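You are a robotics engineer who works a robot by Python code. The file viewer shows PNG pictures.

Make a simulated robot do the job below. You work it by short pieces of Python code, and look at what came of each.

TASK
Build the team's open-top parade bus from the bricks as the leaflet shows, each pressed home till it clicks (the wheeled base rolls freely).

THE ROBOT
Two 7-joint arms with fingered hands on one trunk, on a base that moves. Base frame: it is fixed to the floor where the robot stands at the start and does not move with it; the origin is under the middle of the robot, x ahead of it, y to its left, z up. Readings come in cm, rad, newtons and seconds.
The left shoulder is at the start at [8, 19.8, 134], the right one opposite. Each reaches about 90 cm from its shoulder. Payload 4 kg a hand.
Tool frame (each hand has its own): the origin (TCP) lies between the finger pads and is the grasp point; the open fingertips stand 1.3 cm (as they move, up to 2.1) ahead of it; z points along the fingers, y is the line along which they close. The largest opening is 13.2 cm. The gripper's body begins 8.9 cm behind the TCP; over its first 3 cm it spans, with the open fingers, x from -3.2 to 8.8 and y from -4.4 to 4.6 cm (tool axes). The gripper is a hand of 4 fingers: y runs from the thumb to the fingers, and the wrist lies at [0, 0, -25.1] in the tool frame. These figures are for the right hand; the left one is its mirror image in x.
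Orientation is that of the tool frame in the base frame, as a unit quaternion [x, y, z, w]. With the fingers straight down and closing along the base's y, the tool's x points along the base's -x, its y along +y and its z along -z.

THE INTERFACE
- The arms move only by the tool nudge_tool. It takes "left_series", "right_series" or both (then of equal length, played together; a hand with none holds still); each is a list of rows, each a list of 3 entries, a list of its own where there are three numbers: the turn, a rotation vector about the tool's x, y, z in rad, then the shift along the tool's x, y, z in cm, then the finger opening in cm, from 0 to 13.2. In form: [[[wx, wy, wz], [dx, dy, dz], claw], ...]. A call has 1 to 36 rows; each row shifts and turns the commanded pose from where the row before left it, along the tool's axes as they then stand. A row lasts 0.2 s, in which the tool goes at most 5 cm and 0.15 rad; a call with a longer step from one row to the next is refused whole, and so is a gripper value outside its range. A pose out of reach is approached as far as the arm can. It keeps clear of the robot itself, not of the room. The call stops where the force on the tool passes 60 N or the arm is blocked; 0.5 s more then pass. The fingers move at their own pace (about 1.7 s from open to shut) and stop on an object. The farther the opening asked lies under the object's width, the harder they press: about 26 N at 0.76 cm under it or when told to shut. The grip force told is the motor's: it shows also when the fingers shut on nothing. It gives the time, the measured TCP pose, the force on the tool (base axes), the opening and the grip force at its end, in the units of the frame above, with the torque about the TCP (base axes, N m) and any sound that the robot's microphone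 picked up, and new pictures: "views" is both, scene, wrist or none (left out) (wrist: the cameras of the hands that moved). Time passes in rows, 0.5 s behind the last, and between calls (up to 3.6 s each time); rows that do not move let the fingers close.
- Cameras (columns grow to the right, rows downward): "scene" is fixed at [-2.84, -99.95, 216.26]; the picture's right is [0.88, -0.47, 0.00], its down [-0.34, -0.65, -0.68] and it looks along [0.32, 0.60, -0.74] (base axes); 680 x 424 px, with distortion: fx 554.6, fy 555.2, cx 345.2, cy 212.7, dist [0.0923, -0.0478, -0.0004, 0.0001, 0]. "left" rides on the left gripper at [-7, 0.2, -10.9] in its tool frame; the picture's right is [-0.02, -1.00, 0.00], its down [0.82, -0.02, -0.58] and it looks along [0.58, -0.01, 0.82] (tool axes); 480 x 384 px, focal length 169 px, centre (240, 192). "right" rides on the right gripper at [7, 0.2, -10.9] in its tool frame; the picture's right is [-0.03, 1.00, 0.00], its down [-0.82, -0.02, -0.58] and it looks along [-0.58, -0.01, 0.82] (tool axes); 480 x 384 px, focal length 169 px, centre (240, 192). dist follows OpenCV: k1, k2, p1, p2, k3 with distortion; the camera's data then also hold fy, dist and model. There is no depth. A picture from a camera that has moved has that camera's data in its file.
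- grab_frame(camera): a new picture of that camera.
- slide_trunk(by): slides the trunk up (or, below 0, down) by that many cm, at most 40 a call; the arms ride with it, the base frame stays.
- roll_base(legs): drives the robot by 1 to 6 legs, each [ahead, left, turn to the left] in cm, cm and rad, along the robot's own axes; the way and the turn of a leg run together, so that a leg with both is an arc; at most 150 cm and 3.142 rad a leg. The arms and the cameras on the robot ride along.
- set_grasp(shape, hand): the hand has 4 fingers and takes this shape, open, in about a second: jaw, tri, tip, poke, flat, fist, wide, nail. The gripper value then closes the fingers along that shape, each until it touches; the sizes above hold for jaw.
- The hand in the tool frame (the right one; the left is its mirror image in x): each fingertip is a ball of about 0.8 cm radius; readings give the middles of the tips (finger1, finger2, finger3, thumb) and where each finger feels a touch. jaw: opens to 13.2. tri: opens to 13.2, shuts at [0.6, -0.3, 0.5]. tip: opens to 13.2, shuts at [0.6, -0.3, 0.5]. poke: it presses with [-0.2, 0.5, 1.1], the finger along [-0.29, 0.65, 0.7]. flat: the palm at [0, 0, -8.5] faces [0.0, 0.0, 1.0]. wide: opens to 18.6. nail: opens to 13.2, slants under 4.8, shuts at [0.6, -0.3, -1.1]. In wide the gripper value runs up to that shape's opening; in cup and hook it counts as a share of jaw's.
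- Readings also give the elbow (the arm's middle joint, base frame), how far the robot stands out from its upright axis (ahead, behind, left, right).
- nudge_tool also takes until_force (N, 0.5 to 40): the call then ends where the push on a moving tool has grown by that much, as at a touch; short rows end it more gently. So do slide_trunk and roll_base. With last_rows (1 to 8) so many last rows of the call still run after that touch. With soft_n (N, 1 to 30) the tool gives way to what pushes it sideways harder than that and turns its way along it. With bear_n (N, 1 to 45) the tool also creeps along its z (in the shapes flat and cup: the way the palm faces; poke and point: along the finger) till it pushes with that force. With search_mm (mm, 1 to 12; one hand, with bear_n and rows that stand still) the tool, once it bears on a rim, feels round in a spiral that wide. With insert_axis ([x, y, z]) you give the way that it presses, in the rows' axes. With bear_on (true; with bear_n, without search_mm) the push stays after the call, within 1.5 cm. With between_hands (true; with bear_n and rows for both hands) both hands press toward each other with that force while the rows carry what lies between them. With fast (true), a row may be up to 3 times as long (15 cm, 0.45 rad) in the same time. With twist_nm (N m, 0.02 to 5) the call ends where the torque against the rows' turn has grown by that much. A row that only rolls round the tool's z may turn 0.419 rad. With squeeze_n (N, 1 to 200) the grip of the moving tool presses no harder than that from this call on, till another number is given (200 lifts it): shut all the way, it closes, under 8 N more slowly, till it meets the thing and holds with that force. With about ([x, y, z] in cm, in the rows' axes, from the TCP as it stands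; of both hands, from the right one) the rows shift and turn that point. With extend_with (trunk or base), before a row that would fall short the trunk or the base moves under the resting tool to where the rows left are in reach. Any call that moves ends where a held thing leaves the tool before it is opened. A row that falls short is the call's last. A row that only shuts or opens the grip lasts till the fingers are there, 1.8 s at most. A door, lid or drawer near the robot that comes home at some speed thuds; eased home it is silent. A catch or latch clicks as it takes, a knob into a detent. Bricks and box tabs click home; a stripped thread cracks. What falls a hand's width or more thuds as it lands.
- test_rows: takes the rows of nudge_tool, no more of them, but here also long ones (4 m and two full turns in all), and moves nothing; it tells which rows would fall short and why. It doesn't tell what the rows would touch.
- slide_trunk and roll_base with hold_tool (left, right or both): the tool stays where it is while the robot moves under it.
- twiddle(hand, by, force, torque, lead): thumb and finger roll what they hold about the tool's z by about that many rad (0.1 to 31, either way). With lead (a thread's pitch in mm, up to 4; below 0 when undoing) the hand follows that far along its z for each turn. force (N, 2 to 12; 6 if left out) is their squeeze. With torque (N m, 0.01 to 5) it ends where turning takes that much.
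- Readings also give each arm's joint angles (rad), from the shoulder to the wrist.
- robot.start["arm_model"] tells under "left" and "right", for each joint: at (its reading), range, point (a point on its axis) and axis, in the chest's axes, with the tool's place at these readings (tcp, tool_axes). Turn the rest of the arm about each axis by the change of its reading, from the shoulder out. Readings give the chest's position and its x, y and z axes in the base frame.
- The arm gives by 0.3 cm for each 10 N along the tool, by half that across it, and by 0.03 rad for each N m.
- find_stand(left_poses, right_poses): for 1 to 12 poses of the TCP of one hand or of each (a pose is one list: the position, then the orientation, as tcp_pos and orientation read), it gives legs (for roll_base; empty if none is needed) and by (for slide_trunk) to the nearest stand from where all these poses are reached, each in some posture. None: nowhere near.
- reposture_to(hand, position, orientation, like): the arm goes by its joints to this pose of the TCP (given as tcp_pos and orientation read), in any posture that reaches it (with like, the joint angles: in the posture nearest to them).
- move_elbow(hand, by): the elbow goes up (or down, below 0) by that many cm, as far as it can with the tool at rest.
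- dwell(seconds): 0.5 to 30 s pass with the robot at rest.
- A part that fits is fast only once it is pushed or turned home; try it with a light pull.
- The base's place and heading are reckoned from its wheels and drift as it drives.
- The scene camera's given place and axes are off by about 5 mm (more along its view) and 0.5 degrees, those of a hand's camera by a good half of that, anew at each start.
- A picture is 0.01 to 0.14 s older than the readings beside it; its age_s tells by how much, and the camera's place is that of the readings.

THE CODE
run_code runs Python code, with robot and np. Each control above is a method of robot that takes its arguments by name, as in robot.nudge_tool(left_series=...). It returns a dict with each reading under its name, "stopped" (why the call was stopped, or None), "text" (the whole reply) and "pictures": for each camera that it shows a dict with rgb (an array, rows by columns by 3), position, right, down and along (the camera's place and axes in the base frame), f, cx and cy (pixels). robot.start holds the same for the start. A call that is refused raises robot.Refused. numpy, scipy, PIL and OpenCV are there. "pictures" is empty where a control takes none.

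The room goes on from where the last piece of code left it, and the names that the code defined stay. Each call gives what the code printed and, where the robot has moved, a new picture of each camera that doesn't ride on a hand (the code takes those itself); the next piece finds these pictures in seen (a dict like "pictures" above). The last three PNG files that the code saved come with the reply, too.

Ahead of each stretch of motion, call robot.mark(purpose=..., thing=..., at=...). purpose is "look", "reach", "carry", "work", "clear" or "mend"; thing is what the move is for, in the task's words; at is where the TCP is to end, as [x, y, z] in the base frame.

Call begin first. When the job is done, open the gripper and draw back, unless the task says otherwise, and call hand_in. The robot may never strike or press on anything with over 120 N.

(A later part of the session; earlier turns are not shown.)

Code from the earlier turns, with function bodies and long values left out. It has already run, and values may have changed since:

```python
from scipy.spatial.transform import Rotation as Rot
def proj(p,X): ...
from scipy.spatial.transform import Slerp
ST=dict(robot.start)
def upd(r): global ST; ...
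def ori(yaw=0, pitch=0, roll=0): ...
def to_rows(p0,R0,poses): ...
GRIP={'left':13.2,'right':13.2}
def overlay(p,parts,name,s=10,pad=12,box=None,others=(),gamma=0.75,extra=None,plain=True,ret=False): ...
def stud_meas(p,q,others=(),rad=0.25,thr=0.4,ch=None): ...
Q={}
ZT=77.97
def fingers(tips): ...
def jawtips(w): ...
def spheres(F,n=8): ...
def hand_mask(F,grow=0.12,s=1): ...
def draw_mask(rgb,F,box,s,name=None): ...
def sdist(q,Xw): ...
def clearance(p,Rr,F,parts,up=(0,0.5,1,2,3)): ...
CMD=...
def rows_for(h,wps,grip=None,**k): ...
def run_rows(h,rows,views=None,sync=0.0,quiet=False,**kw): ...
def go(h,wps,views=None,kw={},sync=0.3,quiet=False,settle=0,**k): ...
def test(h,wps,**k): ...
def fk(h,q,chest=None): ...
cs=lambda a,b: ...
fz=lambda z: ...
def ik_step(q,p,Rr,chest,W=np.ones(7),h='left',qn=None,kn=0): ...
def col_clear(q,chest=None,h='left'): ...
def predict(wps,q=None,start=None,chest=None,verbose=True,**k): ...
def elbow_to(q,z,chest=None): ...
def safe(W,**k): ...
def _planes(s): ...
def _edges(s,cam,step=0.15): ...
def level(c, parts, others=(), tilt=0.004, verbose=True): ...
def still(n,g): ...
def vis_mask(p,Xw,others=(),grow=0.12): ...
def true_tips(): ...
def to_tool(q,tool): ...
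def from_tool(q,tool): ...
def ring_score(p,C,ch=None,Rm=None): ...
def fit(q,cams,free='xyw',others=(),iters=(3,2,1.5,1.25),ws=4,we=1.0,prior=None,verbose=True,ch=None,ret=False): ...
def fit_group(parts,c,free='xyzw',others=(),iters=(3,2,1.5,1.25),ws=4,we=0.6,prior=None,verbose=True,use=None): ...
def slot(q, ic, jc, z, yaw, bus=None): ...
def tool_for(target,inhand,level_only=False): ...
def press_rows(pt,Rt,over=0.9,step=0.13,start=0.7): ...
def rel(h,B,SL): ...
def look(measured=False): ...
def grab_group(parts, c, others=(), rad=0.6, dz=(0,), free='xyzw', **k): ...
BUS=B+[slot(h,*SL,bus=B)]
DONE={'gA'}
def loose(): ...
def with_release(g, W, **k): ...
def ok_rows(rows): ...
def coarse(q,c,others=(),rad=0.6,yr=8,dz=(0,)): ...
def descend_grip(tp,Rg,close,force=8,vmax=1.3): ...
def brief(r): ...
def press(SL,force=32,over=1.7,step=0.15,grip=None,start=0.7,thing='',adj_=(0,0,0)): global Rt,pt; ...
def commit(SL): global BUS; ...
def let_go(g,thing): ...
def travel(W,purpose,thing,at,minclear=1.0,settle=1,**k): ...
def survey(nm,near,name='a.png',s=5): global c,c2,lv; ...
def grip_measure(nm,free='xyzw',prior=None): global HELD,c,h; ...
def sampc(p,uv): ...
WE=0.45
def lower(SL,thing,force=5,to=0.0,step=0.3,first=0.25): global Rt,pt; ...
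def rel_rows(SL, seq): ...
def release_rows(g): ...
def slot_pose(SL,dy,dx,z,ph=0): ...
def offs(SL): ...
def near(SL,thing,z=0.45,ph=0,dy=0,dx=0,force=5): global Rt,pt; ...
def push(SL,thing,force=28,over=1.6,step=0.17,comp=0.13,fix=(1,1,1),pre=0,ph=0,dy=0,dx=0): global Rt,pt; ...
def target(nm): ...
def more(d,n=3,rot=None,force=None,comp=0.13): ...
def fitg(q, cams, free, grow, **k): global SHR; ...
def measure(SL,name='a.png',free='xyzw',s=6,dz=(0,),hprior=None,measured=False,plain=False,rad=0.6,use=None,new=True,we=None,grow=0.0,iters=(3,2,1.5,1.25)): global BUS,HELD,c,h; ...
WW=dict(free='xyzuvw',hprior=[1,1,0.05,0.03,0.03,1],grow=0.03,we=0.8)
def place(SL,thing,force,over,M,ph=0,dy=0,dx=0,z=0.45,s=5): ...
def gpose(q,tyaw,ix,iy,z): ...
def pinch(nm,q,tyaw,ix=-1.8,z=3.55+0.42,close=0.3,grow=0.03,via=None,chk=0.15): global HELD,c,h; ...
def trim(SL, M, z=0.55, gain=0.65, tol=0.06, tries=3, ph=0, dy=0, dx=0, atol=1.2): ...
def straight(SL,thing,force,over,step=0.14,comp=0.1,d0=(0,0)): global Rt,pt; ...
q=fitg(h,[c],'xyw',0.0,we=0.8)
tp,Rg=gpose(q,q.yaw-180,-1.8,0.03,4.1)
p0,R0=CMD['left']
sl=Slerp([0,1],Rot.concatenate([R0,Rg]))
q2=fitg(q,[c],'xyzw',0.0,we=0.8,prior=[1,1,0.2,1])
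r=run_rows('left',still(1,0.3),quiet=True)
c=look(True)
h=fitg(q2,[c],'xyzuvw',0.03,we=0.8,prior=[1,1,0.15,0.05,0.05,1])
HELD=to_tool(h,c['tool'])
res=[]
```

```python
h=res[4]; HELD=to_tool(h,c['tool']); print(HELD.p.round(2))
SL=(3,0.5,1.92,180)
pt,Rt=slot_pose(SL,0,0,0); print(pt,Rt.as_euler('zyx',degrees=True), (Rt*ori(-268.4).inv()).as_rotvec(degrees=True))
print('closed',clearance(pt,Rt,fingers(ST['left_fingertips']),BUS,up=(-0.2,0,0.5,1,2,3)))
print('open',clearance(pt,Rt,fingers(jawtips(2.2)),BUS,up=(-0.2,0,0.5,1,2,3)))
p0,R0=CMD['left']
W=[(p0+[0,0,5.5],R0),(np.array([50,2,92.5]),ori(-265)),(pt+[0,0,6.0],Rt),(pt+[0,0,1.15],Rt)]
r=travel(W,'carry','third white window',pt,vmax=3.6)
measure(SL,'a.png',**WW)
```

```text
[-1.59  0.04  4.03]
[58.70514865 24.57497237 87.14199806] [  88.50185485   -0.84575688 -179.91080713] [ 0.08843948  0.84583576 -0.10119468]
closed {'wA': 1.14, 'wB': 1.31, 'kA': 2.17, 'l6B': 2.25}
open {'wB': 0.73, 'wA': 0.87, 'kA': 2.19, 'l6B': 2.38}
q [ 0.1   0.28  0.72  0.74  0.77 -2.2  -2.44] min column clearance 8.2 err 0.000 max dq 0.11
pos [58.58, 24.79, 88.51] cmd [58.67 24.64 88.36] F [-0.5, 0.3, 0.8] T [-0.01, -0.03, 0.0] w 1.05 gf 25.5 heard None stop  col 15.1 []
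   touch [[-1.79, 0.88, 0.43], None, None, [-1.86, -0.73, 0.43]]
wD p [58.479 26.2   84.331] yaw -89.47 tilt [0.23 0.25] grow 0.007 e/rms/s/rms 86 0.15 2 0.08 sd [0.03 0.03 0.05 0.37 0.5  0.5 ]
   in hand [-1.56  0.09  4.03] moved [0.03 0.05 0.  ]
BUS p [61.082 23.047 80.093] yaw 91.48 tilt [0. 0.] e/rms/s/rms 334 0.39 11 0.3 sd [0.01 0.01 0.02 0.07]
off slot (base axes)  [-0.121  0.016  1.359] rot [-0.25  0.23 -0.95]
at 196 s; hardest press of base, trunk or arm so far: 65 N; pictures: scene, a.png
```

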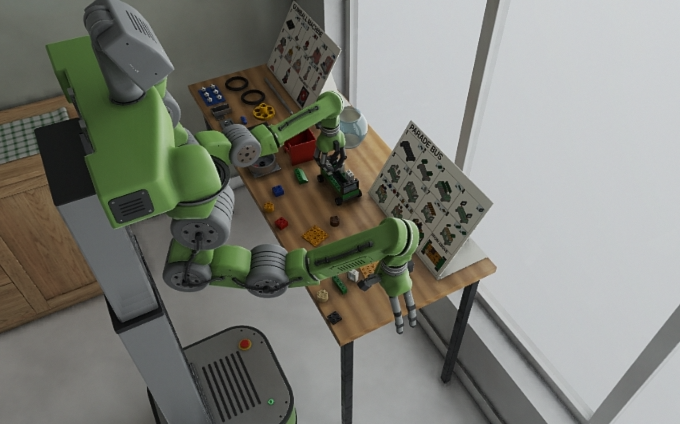

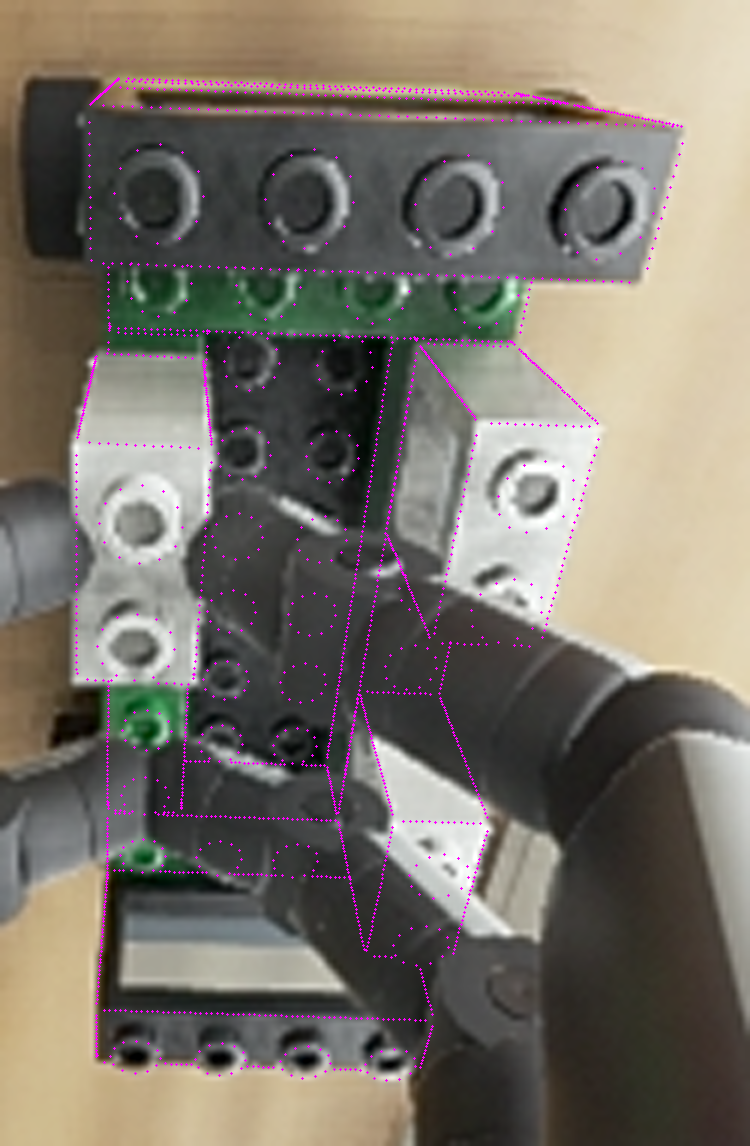

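```python
for b in BUS[1:]:
    try:
        f_=fit(b,[c],'xy',others=[o for o in BUS if o is not b]+[h],verbose=False,we=WE); print(b.name,(f_.p-b.p).round(2),f_.sd[:2].round(2))
    except Exception as e: print(b.name,e)
r=near(SL,'third white window',z=0.6)
measure(SL,'a.png',**WW)
```

```text
gA [-0.1  -0.01  0.  ] [0.07 0.04]
gB [-0.07  2.33  0.  ] [599.8   15.52]
l6A [0. 0. 0.] [600. 600.]
l6B [0. 0. 0.] [ 15.54 599.8 ]
kA [ 0.01 -0.02  0.  ] [0.01 0.01]
kB [0. 0. 0.] [0.01 0.02]
wA [-0.01 -0.02  0.  ] [0.11 0.21]
wB [-0.    0.03  0.  ] [0.01 0.01]
pos [58.82, 24.74, 87.56] cmd [58.8  24.61 87.59] F [0.4, 0.1, 0.0] T [0.03, 0.02, 0.01] w 1.05 gf 25.1 heard None stop  col 15.2 []
   touch [[-1.83, 0.94, 0.4], None, None, [-1.81, -0.69, 0.37]]
wD p [58.6   26.181 83.561] yaw -88.56 tilt [-0.02 -0.08] grow 0.008 e/rms/s/rms 86 0.17 2 0.13 sd [0.03 0.03 0.06 0.36 0.52 0.52]
   in hand [-1.55  0.09  4.04] moved [ 0.   -0.    0.01]
BUS p [61.077 23.088 80.164] yaw 92.00 tilt [0. 0.] e/rms/s/rms 340 0.45 12 0.25 sd [0.01 0.01 0.01 0.06]
off slot (base axes)  [ 0.033 -0.021  0.518] rot [ 0.08 -0.02 -0.56]
at 197 s; hardest press of base, trunk or arm so far: 65 N; pictures: scene, a.png
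```

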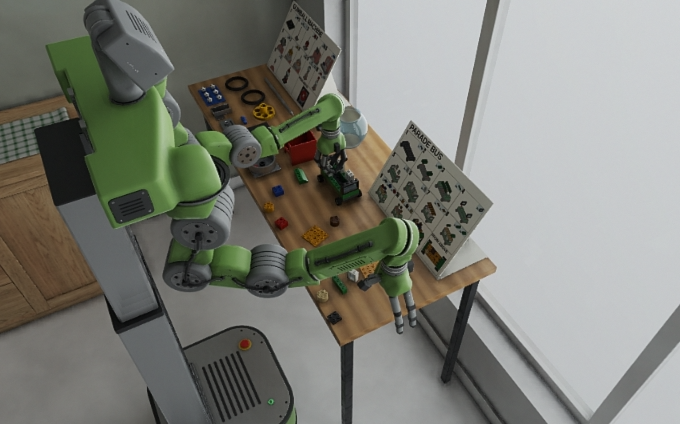

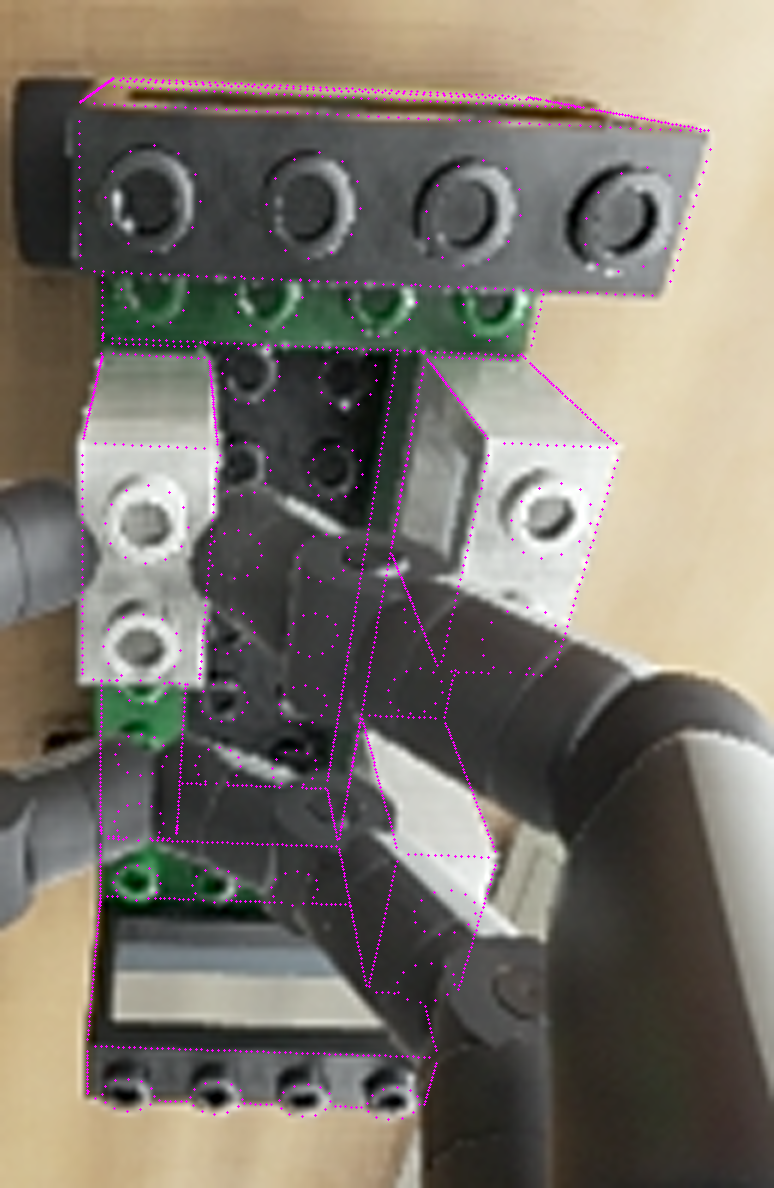

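```python
r=straight(SL,'third white window',force=17,over=1.0,comp=0.3,d0=(-0.07,0.0))
measure(SL,'a.png',measured=True,**WW)
```

```text
seat z 87.08
pos [58.5, 24.71, 86.88] cmd [58.4  24.58 86.08] F [4.0, 0.5, 12.0] T [0.21, -0.03, -0.13] w 1.06 gf 25.7 heard click stop  col 15.2 []
   touch [[-1.82, 0.78, 0.41], None, None, [-1.86, -0.7, 0.44]]
wD p [58.347 26.217 82.91 ] yaw -88.17 tilt [0.21 0.84] grow 0.014 e/rms/s/rms 92 0.17 2 0.16 sd [0.03 0.05 0.1  0.51 0.48 0.46]
   in hand [-1.47  0.06  3.99] moved [ 0.09 -0.03 -0.05]
BUS p [60.897 23.221 80.235] yaw 91.70 tilt [0. 0.] e/rms/s/rms 349 0.44 12 0.31 sd [0.01 0.01 0.01 0.07]
off slot (base axes)  [-0.056 -0.132 -0.205] rot [-0.84  0.21  0.13]
at 199 s; hardest press of base, trunk or arm so far: 65 N; pictures: scene, a.png
```

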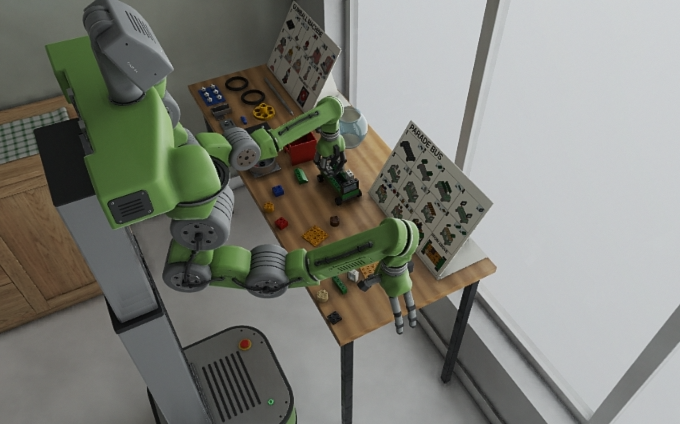

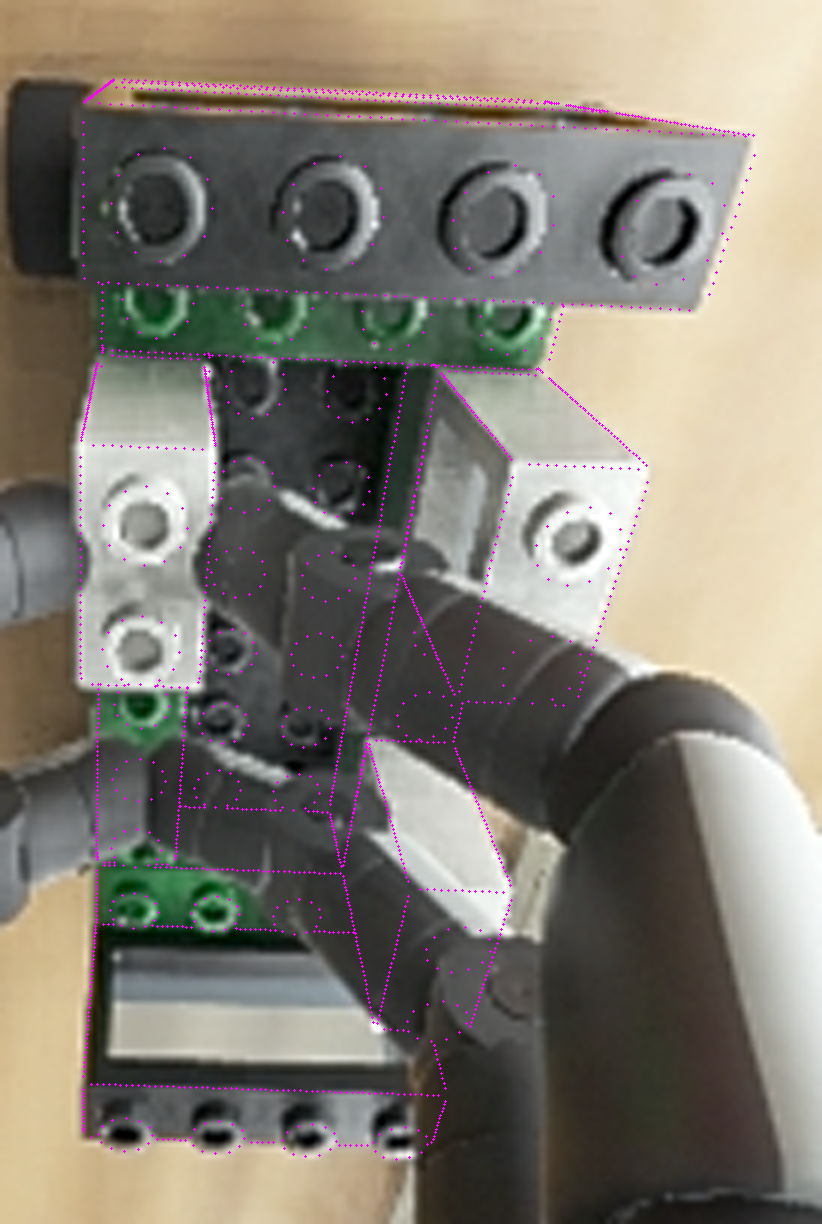

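```python
commit(SL)
pt=np.array([58.6,24.62,87.0])
r=let_go(2.3,'third white window')
p0,R0=CMD['left']
tp,Rg=gpose(Q['wC'],Q['wC'].yaw-180,-1.8,0.03,4.1)
print(tp, clearance(tp,Rg,fingers(jawtips(3.0)),[o for o in loose()]))
hov=tp+[0,0,2.7]
W=[(p0+[0,0,4.4],R0),(np.array([53,11,92]),ori(-195)),(np.array([48.5,-1,91]),ori(-125)),(hov+[0,0,2.4],Rg),(hov,Rg)]
r=travel(W,'reach','fourth white window',tp,grip=(2.9,5),vmax=3.8,wmax=0.145)
survey('wC',['p6','l4','tan','kp'],s=4)
```

```text
pos [58.54, 24.77, 86.98] cmd [58.6  24.62 86.9 ] F [-0.4, 0.3, 0.5] T [0.01, -0.01, -0.03] w 2.29 gf 0.1 heard None stop  col 15.3 []
[ 45.7218783 -11.5369002  82.07     ] {'wC': 0.67, 'l4': 0.68, 'p6': 2.28, 'tan': 5.49}
q [-0.69  0.1   1.21  0.17  0.56 -1.79  1.71] min column clearance 7.2 err 0.000 max dq 0.17
pos [45.52, -11.29, 84.77] cmd [ 45.66 -11.46  84.77] F [0.0, 0.2, -0.4] T [0.03, 0.0, -0.03] w 2.88 gf 0.0 heard None stop  col 9.9 []
level dz -0.083 tilt [-0.0009 -0.0027] sd [0.0252 0.0023 0.0024] studs 30 rms 0.09
wC p [ 46.747 -13.191  77.97 ] yaw 116.59 tilt [0. 0.] grow 0.021 e/rms/s/rms 110 0.24 2 0.19 sd [0.01 0.01 0.39]
   wC shift [ 0.2  -0.05] 0.4;   p6 shift [ 0.22 -0.01] 0.2;   l4 shift [ 0.26 -0.06] 0.1;   tan shift [ 0.35 -0.07] 0.9;   kp shift [0.44 0.  ] -0.1;
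at 208 s; hardest press of base, trunk or arm so far: 65 N; pictures: scene, a.png
```

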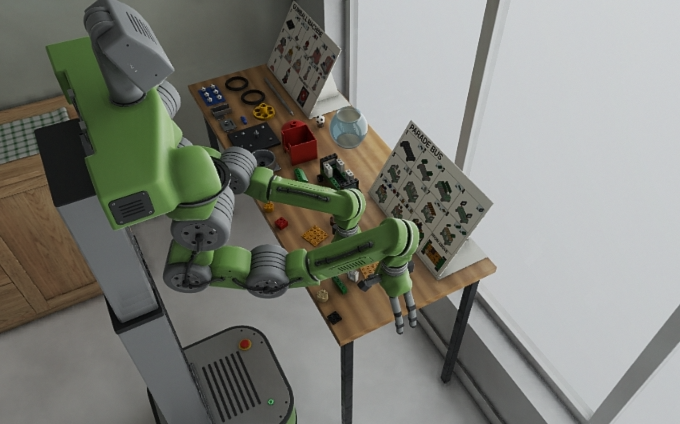

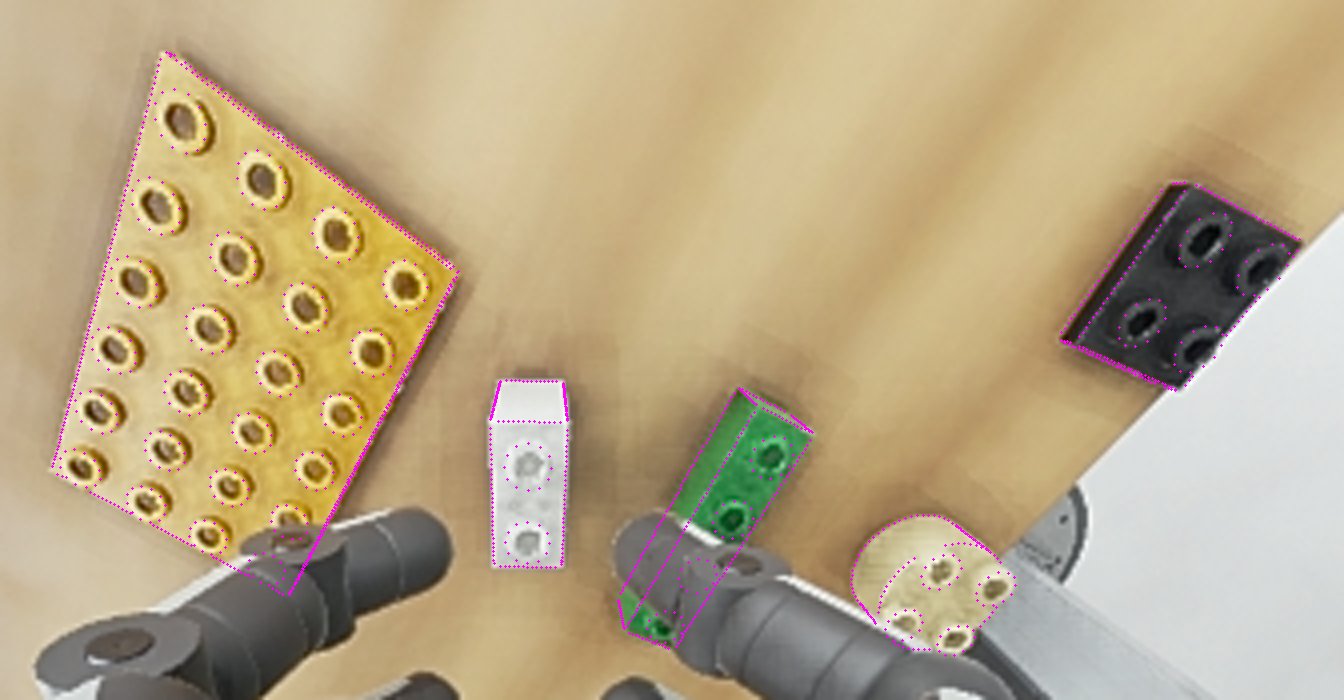

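```python
q=target('wC')
tp,Rg=gpose(q,q.yaw-180,-1.75,0.03,4.1); p0=CMD['left'][0]
r=go('left',[(tp+[0,0,(p0[2]-tp[2])*0.55],Rg),(tp,Rg)],vmax=1.2,sync=0,kw=dict(until_force=5),quiet=True); brief(r)
c=look(); lv2=level(c,[coarse(Q[k],c,rad=0.3,yr=2) for k in ['p6']],others=loose())
q2=q.copy(); q2.p[2]=ZT-lv2[0]; q2=fit(coarse(q2,c,rad=0.3,yr=4),[c],'xyw',we=0.6); print(to_tool(q2,c['tool']).p.round(2),ST['left_fingertips'])
q3=fitg(q2,[c],'xyzw',0.02,prior=[1,1,0.2,1],we=0.8); print(to_tool(q3,c['tool']).p.round(2))
```

```text
wC p [ 46.714 -13.181  78.053] yaw 116.50 tilt [0. 0.] grow 0.018 e/rms/s/rms 111 0.16 2 0.17 sd [0.01 0.02 0.54]
pos [45.99, -11.5, 82.13] cmd [ 45.91 -11.63  82.15] F [-0.2, -0.5, 0.2] T [0.01, 0.03, -0.02] w 2.88 gf 0.0 heard None stop  col 10.2 []
level dz -0.052 tilt [0.0014 0.0013] sd [0.03   0.0022 0.0031] studs 20 rms 0.11
wC p [ 46.531 -13.073  78.022] yaw 116.25 tilt [0. 0.] grow 0.024 e/rms/s/rms 106 0.17 2 0.06 sd [0.01 0.01 0.44]
[-1.57 -0.09  4.13] [[-1.83, 2.24, 0.52], [1.85, 2.15, 0.51], [1.84, -2.2, 0.52], [-1.91, -2.17, 0.54]]
wC p [ 46.505 -13.024  77.921] yaw 116.20 tilt [0. 0.] grow 0.016 e/rms/s/rms 107 0.19 2 0.13 sd [0.03 0.05 0.11 0.39]
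[-1.52 -0.09  4.23]
at 210 s; hardest press of base, trunk or arm so far: 65 N; pictures: scene
```

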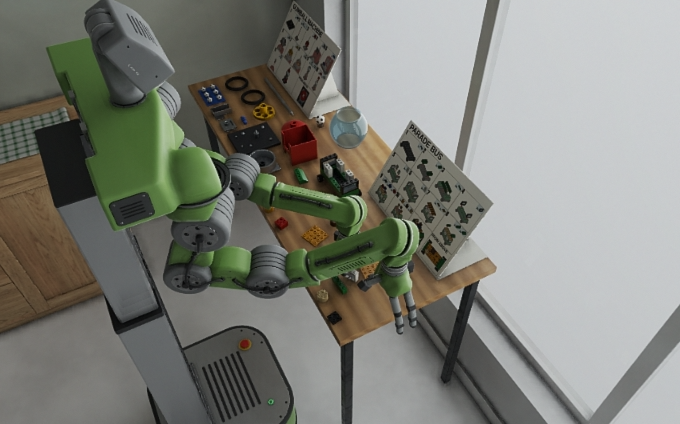

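```python
r=run_rows('left',[[[0,0,0],[0.15,-0.08,0.05],GRIP['left']]]+still(1,0.3),quiet=True); brief(r)
c=look(); 
def infit(t0,c,M=dict(free='xyzuvw',prior=[1,1,0.15,0.05,0.05,1],grow=0.03,we=0.8),dys=(-0.1,0,0.1),yws=(-2,0,2),dzs=(0,)):
    best=None
    for dy in dys:
      for yw in yws:
        for dz in dzs:
          t=t0.copy(); t.p=t.p+[0,dy,dz]; w=from_tool(t,c['tool']); w.R=Rot.from_euler('z',yw,degrees=True)*w.R
          import io,contextlib
          s=io.StringIO()
          with contextlib.redirect_stdout(s): f_=fitg(w,[c],M['free'],M['grow'],we=M['we'],prior=M['prior'])
          txt=s.getvalue(); a=txt.split('e/rms/s/rms')[1].split()[:4]; scv=float(a[0])*max(0.05,0.6-float(a[1]))+10*float(a[2])*max(0.05,0.6-float(a[3]))
          if best is None or scv>best[0]: best=(scv,f_,txt)
    print(best[2],end=''); return best[1]
t0=to_tool(q2,c['tool']); t0.p=np.array([-1.7,0.03,4.0])
h=infit(t0,c); HELD=to_tool(h,c['tool']); print(HELD.p.round(2),ST['left_fingertips']); DONE.add('wC')
overlay(c,[h],'b.png',s=7)
```

```text
pos [45.79, -11.47, 82.11] cmd [ 45.77 -11.53  82.1 ] F [0.4, -0.5, -0.2] T [0.0, 0.02, 0.0] w 1.11 gf 25.9 heard None stop  col 10.1 []
   touch [[-1.79, 0.76, 0.35], None, None, [-1.94, -0.6, 0.41]]
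wC p [ 46.627 -13.091  77.977] yaw 117.25 tilt [0.26 1.2 ] grow 0.002 e/rms/s/rms 87 0.14 2 0.3 sd [0.04 0.05 0.15 0.6  0.48 0.48]
[-1.78  0.07  4.13] [[-1.8, 1.34, 0.42], [1.78, 0.58, 0.09], [1.8, -0.5, 0.14], [-1.95, -1.21, 0.41]]
at 211 s; hardest press of base, trunk or arm so far: 65 N; pictures: scene, b.png
```

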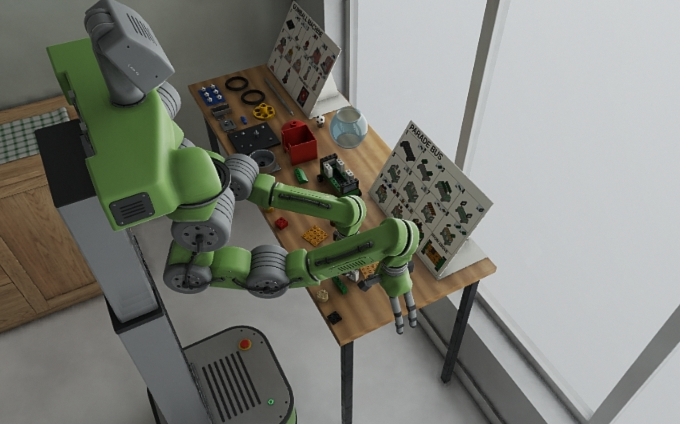

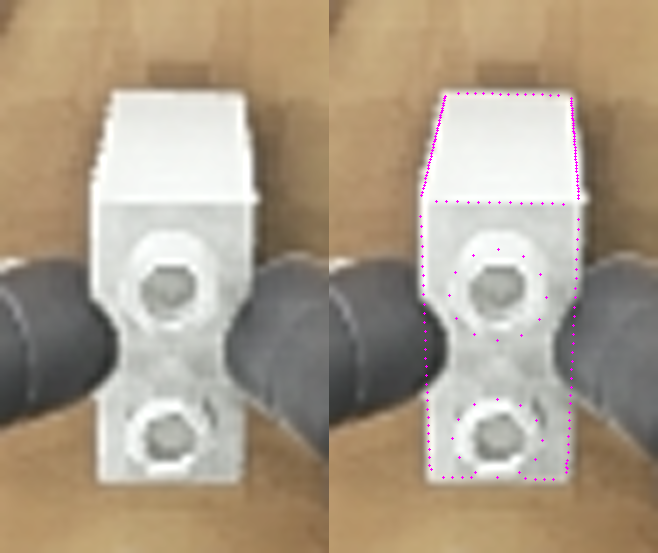

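```python
SL=(7,0.5,1.92,0)
pt,Rt=slot_pose(SL,0,0,0); print(pt, (Rt*ori(-88.4).inv()).as_rotvec(degrees=True))
print('closed',clearance(pt,Rt,fingers(ST['left_fingertips']),BUS,up=(-0.2,0,0.5,1,2,3)))
print('open',clearance(pt,Rt,fingers(jawtips(2.2)),BUS,up=(-0.2,0,0.5,1,2,3)))
p0,R0=CMD['left']
W=[(p0+[0,0,5.5],R0),(np.array([53,6,93.2]),ori(-77)),(pt+[0,0,6.0],Rt),(pt+[0,0,1.15],Rt)]
r=travel(W,'carry','fourth white window',pt,vmax=3.4)
measure(SL,'a.png',**WW)
```

```text
[58.43567959 21.660247   87.26834703] [ 0.97815911 -0.74876372 -0.64579248]
closed {'wD': 0.48, 'wA': 0.64, 'wB': 1.4, 'kB': 2.23}
open {'wA': 0.44, 'wD': 0.86, 'wB': 1.03, 'kB': 2.27}
q [ 0.03  0.13  1.1   0.42  0.65 -2.01  0.65] min column clearance 8.2 err 0.000 max dq 0.11
pos [58.39, 21.78, 88.46] cmd [58.42 21.7  88.43] F [-0.4, -0.3, 0.4] T [-0.03, -0.03, 0.0] w 1.12 gf 26.3 heard None stop  col 12.8 []
   touch [[-1.87, 0.83, 0.35], None, None, [-1.88, -0.69, 0.42]]
wC p [58.602 19.983 84.273] yaw 91.42 tilt [-0.16 -0.13] grow 0.003 e/rms/s/rms 85 0.23 2 0.1 sd [0.03 0.03 0.06 0.47 0.37 0.52]
   in hand [-1.78  0.09  4.13] moved [-0.    0.02  0.01]
BUS p [61.108 23.2   80.279] yaw 91.81 tilt [0. 0.] e/rms/s/rms 376 0.41 10 0.26 sd [0.01 0.01 0.02 0.07]
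off slot (base axes)  [-0.208  0.058  1.114] rot [ 0.13 -0.16 -0.39]
at 215 s; hardest press of base, trunk or arm so far: 65 N; pictures: scene, a.png
```

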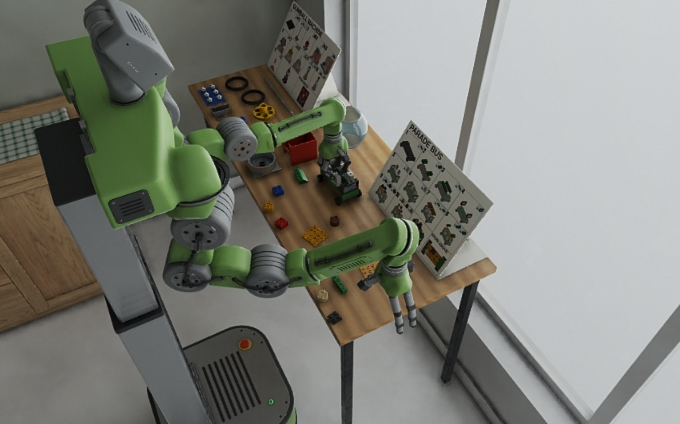

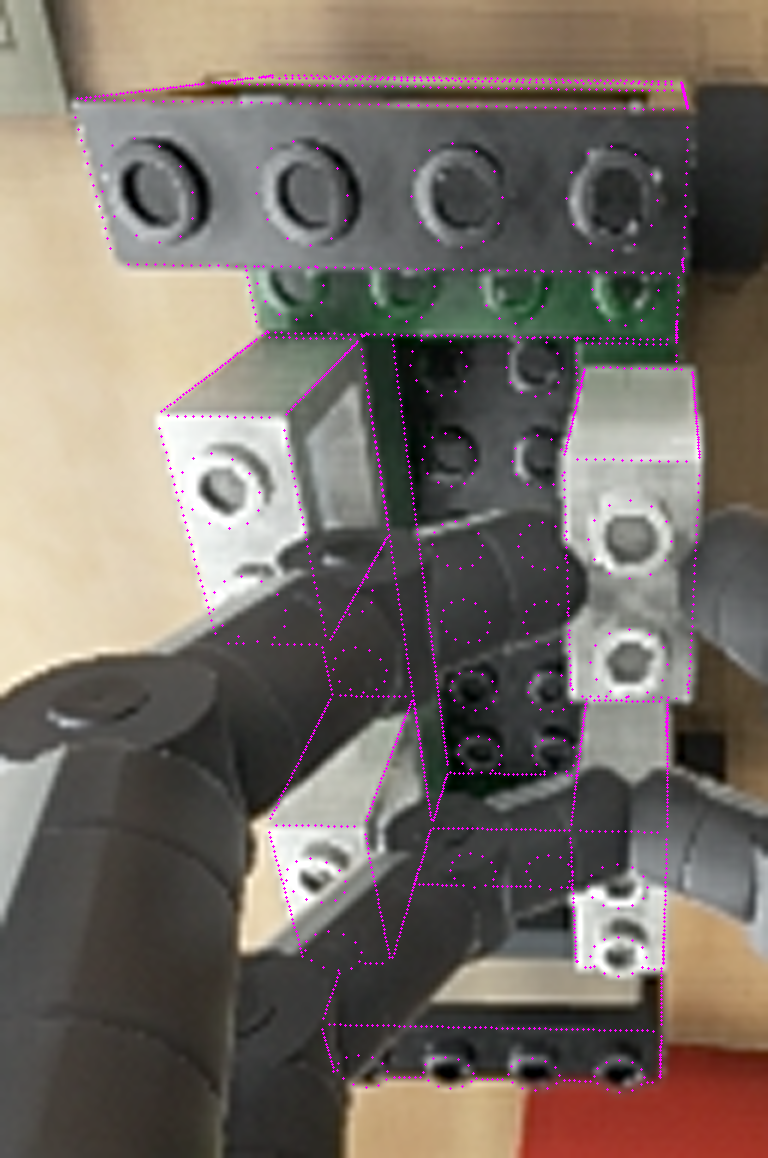

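```python
r=near(SL,'fourth white window',z=0.62,dx=-0.04)
measure(SL,'a.png',**WW)
for b in BUS[1:]:
    f_=fit(b,[c],'xy',others=[o for o in BUS if o is not b]+[h],verbose=False,we=WE); print(b.name,(f_.p-b.p).round(2),f_.sd[:2].round(2))
```

```text
pos [58.68, 21.88, 87.77] cmd [58.59 21.65 87.93] F [-0.1, 0.7, 0.2] T [0.02, -0.01, -0.01] w 1.12 gf 26.1 heard None stop  col 13.0 []
   touch [[-1.95, 0.77, 0.38], None, None, [-1.95, -0.74, 0.41]]
wC p [58.767 19.939 83.788] yaw 91.73 tilt [ 0.05 -0.23] grow 0.004 e/rms/s/rms 88 0.21 2 0.14 sd [0.03 0.03 0.06 0.5  0.39 0.55]
   in hand [-1.77  0.09  4.12] moved [ 0.01 -0.   -0.01]
BUS p [61.1   23.166 80.34 ] yaw 91.81 tilt [0. 0.] e/rms/s/rms 353 0.41 14 0.3 sd [0.01 0.01 0.02 0.07]
off slot (base axes)  [-0.036  0.047  0.568] rot [ 0.23  0.05 -0.08]
gA [0. 0. 0.] [600. 600.]
gB [-0.04 -0.01  0.  ] [0.06 0.04]
l6A [0.01 0.   0.  ] [ 18.95 599.7 ]
l6B [0.07 0.   0.  ] [ 18.95 599.7 ]
kA [ 0.04 -0.03  0.  ] [0.02 0.02]
kB [0.01 0.01 0.  ] [0.01 0.01]
wA [-0.01 -0.01  0.  ] [0.01 0.01]
wB [0.02 0.06 0.  ] [0.04 0.07]
wD [-0.03  0.02  0.  ] [0.01 0.02]
at 216 s; hardest press of base, trunk or arm so far: 65 N; pictures: scene, a.png
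```

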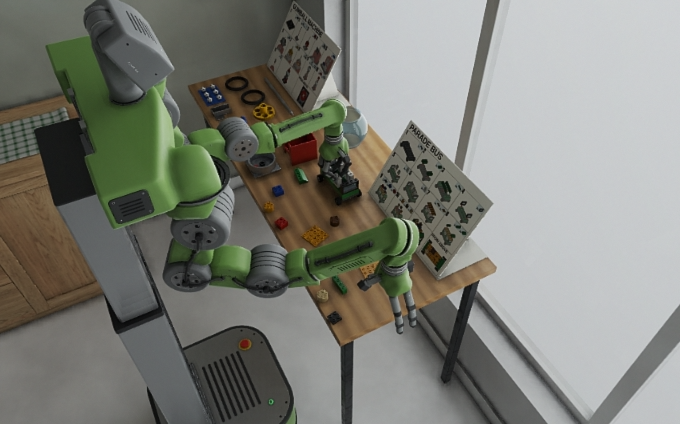

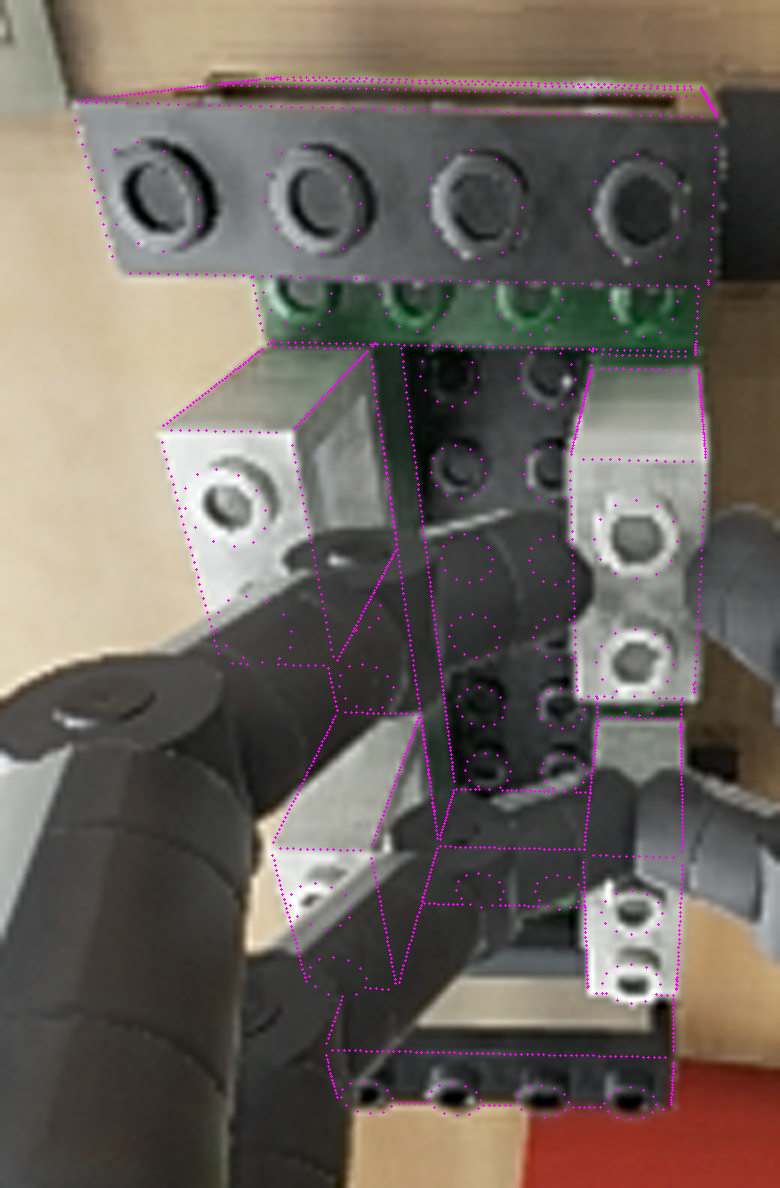

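```python
r=straight(SL,'fourth white window',force=17,over=1.0,comp=0.28,d0=(0,-0.03))
measure(SL,'a.png',measured=True,**WW)
```

```text
seat z 87.36
pos [58.58, 21.76, 87.21] cmd [58.28 21.6  86.36] F [0.7, -0.3, 15.3] T [-0.26, -0.01, 0.01] w 1.13 gf 26.5 heard None stop  col 13.0 []
   touch [[-1.73, 0.96, 0.44], None, None, [-1.81, -0.63, 0.38]]
wC p [58.807 20.157 83.192] yaw 90.61 tilt [-0.3  -0.82] grow 0.010 e/rms/s/rms 85 0.15 2 0.11 sd [0.03 0.05 0.12 0.5  0.5  0.53]
   in hand [-1.65  0.12  4.  ] moved [ 0.12  0.03 -0.12]
BUS p [61.173 23.45  80.08 ] yaw 91.61 tilt [0. 0.] e/rms/s/rms 350 0.42 12 0.31 sd [0.01 0.01 0.01 0.09]
off slot (base axes)  [-0.056 -0.027  0.231] rot [ 0.83 -0.29 -1.01]
at 219 s; hardest press of base, trunk or arm so far: 65 N; pictures: scene, a.png
```

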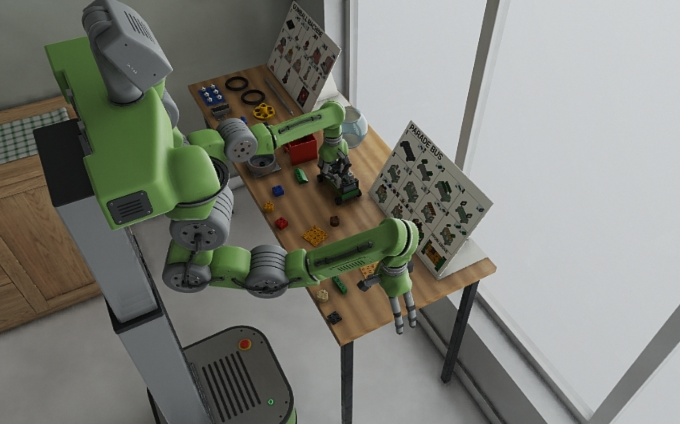

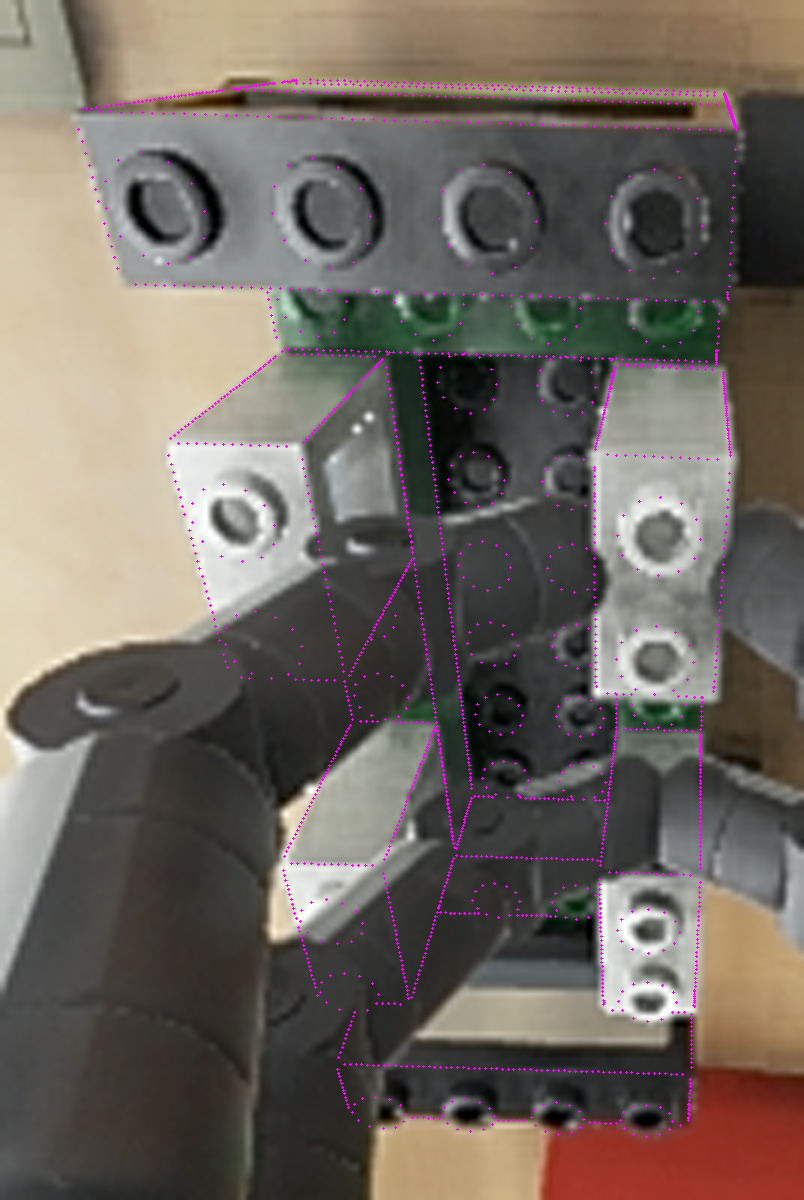

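```python
t=slot(h,*SL); t2=t.copy(); t2.p=t.p+[0,0,0.3]
u=proj(c,h.W([[0,0,2]]))[0]; box=(int(u[0]-25),int(u[1]-42),int(u[0]+25),int(u[1]+42))
overlay(c,[b for b in BUS if b.name in('gB','l6A','l6B')]+[t2],'a.png',s=14,box=box)
print([ (b.name,b.p.round(2)) for b in BUS])
r=robot.dwell(seconds=0.5); r=upd(r); brief(r)
```

```text
[('base', array([61.17, 23.45, 80.08])), ('gA', array([60.99, 29.85, 81.04])), ('gB', array([61.35, 17.05, 81.04])), ('l6A', array([63.57, 23.52, 81.04])), ('l6B', array([58.77, 23.38, 81.04])), ('kA', array([60.97, 30.65, 82.96])), ('kB', array([61.38, 16.25, 82.96])), ('wA', array([63.66, 20.32, 82.96])), ('wB', array([63.48, 26.72, 82.96])), ('wD', array([58.68, 26.58, 82.96]))]
pos [58.58, 21.74, 87.2] cmd [58.28 21.6  86.36] F [-0.1, 1.3, 14.6] T [-0.32, -0.05, 0.0] w 1.13 gf 25.4 heard None stop  col 13.0 []
   touch [[-1.74, 1.01, 0.38], None, None, [-1.82, -0.68, 0.37]]
at 219 s; hardest press of base, trunk or arm so far: 65 N; pictures: scene, a.png
```

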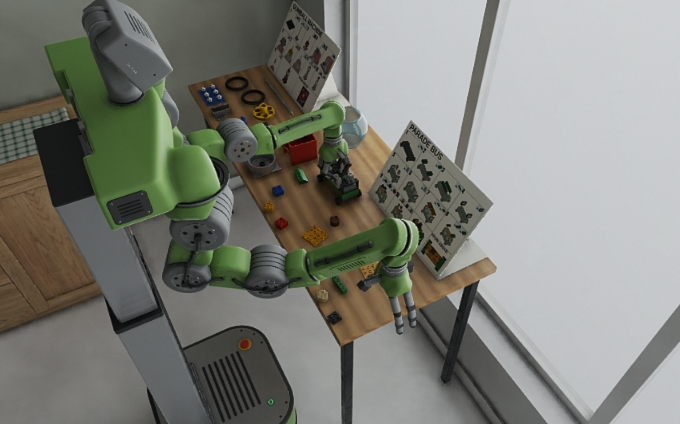

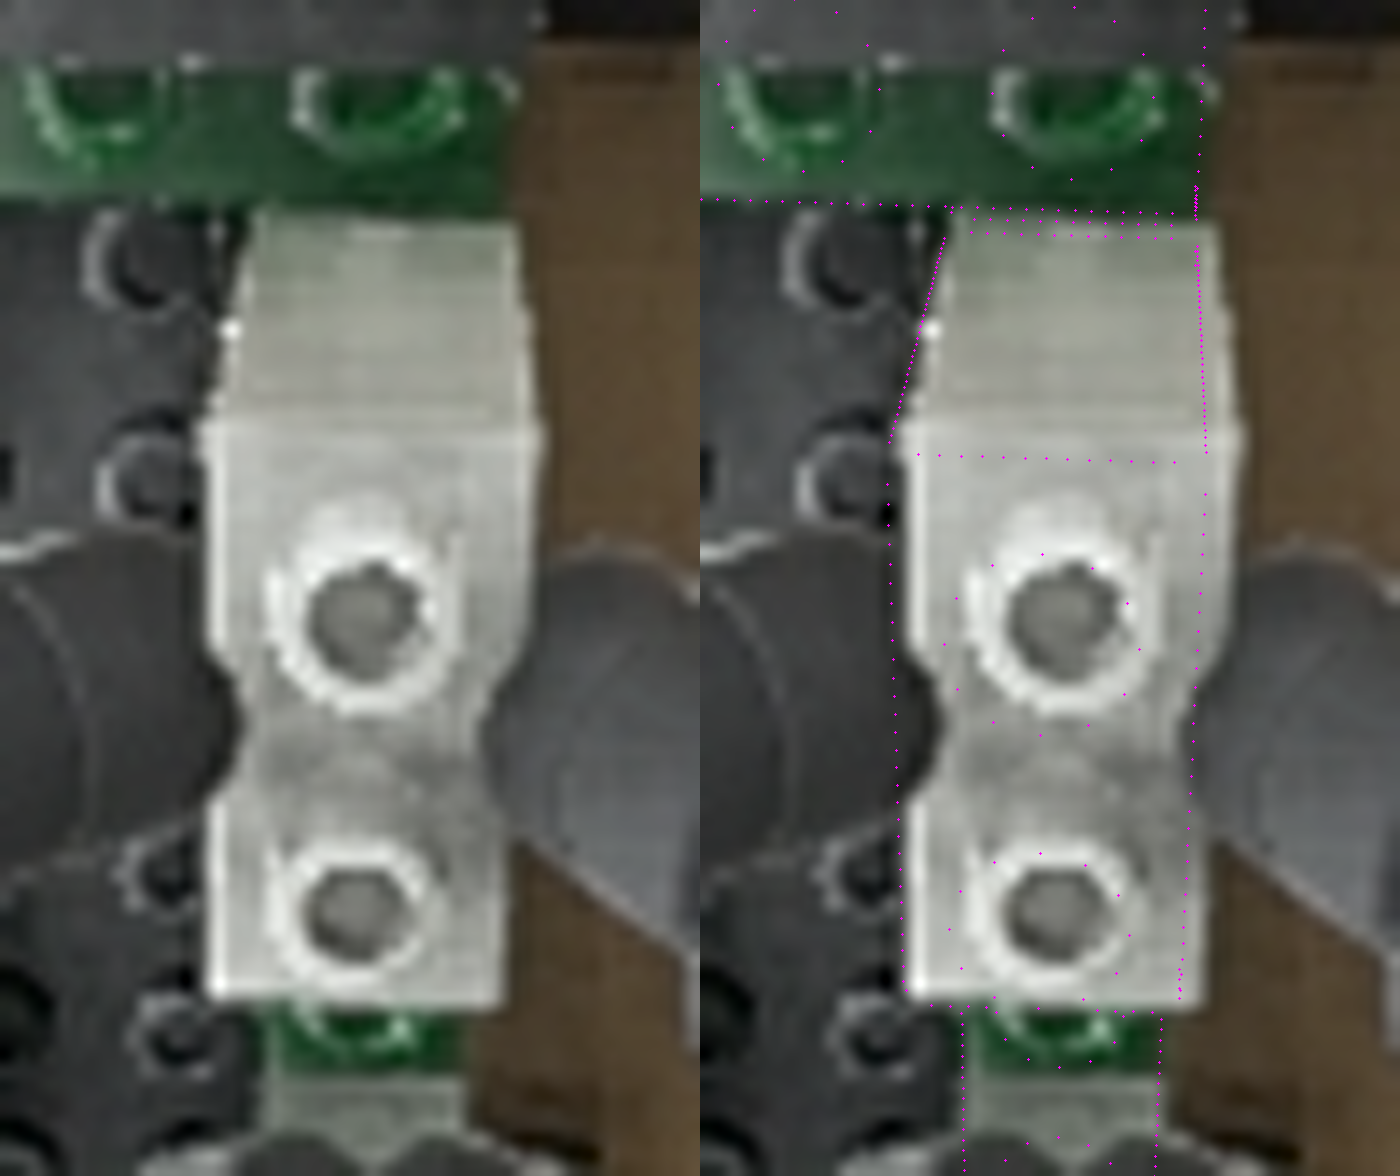

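```python
def backp(c,uv,z):
    d=(uv[0]-c['cx'])/c['f']*np.array(c['right'])+(uv[1]-c['cy'])/c['f']*np.array(c['down'])+np.array(c['along']); P=np.array(c['position']); return P+d*(z-P[2])/d[2]
def studres(c,parts,others=()):
    allp=list(parts)+list(others)
    for q_ in parts:
        X,U,w=stud_meas(c,q_,[o for o in allp if o is not q_])
        for x,u,w_ in zip(X,U,w):
            Xw=q_.W(x[None])[0]; J=np.array([(proj(c,(Xw+d)[None])[0]-proj(c,Xw[None])[0])/0.05 for d in ([0.05,0,0],[0,0.05,0])]).T
            e=np.linalg.solve(J,u-proj(c,Xw[None])[0]); l=BUS[0].Lc(Xw[None])[0]
            print('%5s i %.1f j %.1f'%(q_.name,5-l[0]/1.6,2-l[1]/1.6),'dx,dy',e.round(3),'w %.2f'%w_)
c=look(True)
studres(c,BUS+[t2])
```

```text
base i 3.5 j 2.5 dx,dy [-0.08  -0.023] w 0.54
 base i 3.5 j 1.5 dx,dy [-0.051 -0.063] w 0.73
   kA i 0.5 j 2.5 dx,dy [ 0.017 -0.027] w 0.98
   kA i 0.5 j 1.5 dx,dy [ 0.027 -0.004] w 0.95
   kA i 0.5 j 0.5 dx,dy [ 0.    -0.059] w 0.86
   kB i 9.5 j 3.5 dx,dy [0.017 0.   ] w 0.89
   kB i 9.5 j 2.5 dx,dy [0.032 0.004] w 0.78
   kB i 9.5 j 1.5 dx,dy [0.008 0.017] w 0.68
   kB i 9.5 j 0.5 dx,dy [ 0.004 -0.036] w 0.86
   wA i 7.5 j 3.5 dx,dy [-0.011 -0.055] w 0.99
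   wD i 2.5 j 0.5 dx,dy [-0.027 -0.004] w 0.98
   wD i 3.5 j 0.5 dx,dy [-0.017 -0.015] w 0.97
   wC i 7.5 j 0.5 dx,dy [-0.085 -0.157] w 0.98
   wC i 6.5 j 0.5 dx,dy [-0.049 -0.14 ] w 0.98
at 219 s; hardest press of base, trunk or arm so far: 65 N; pictures: none, as the robot has not moved
```

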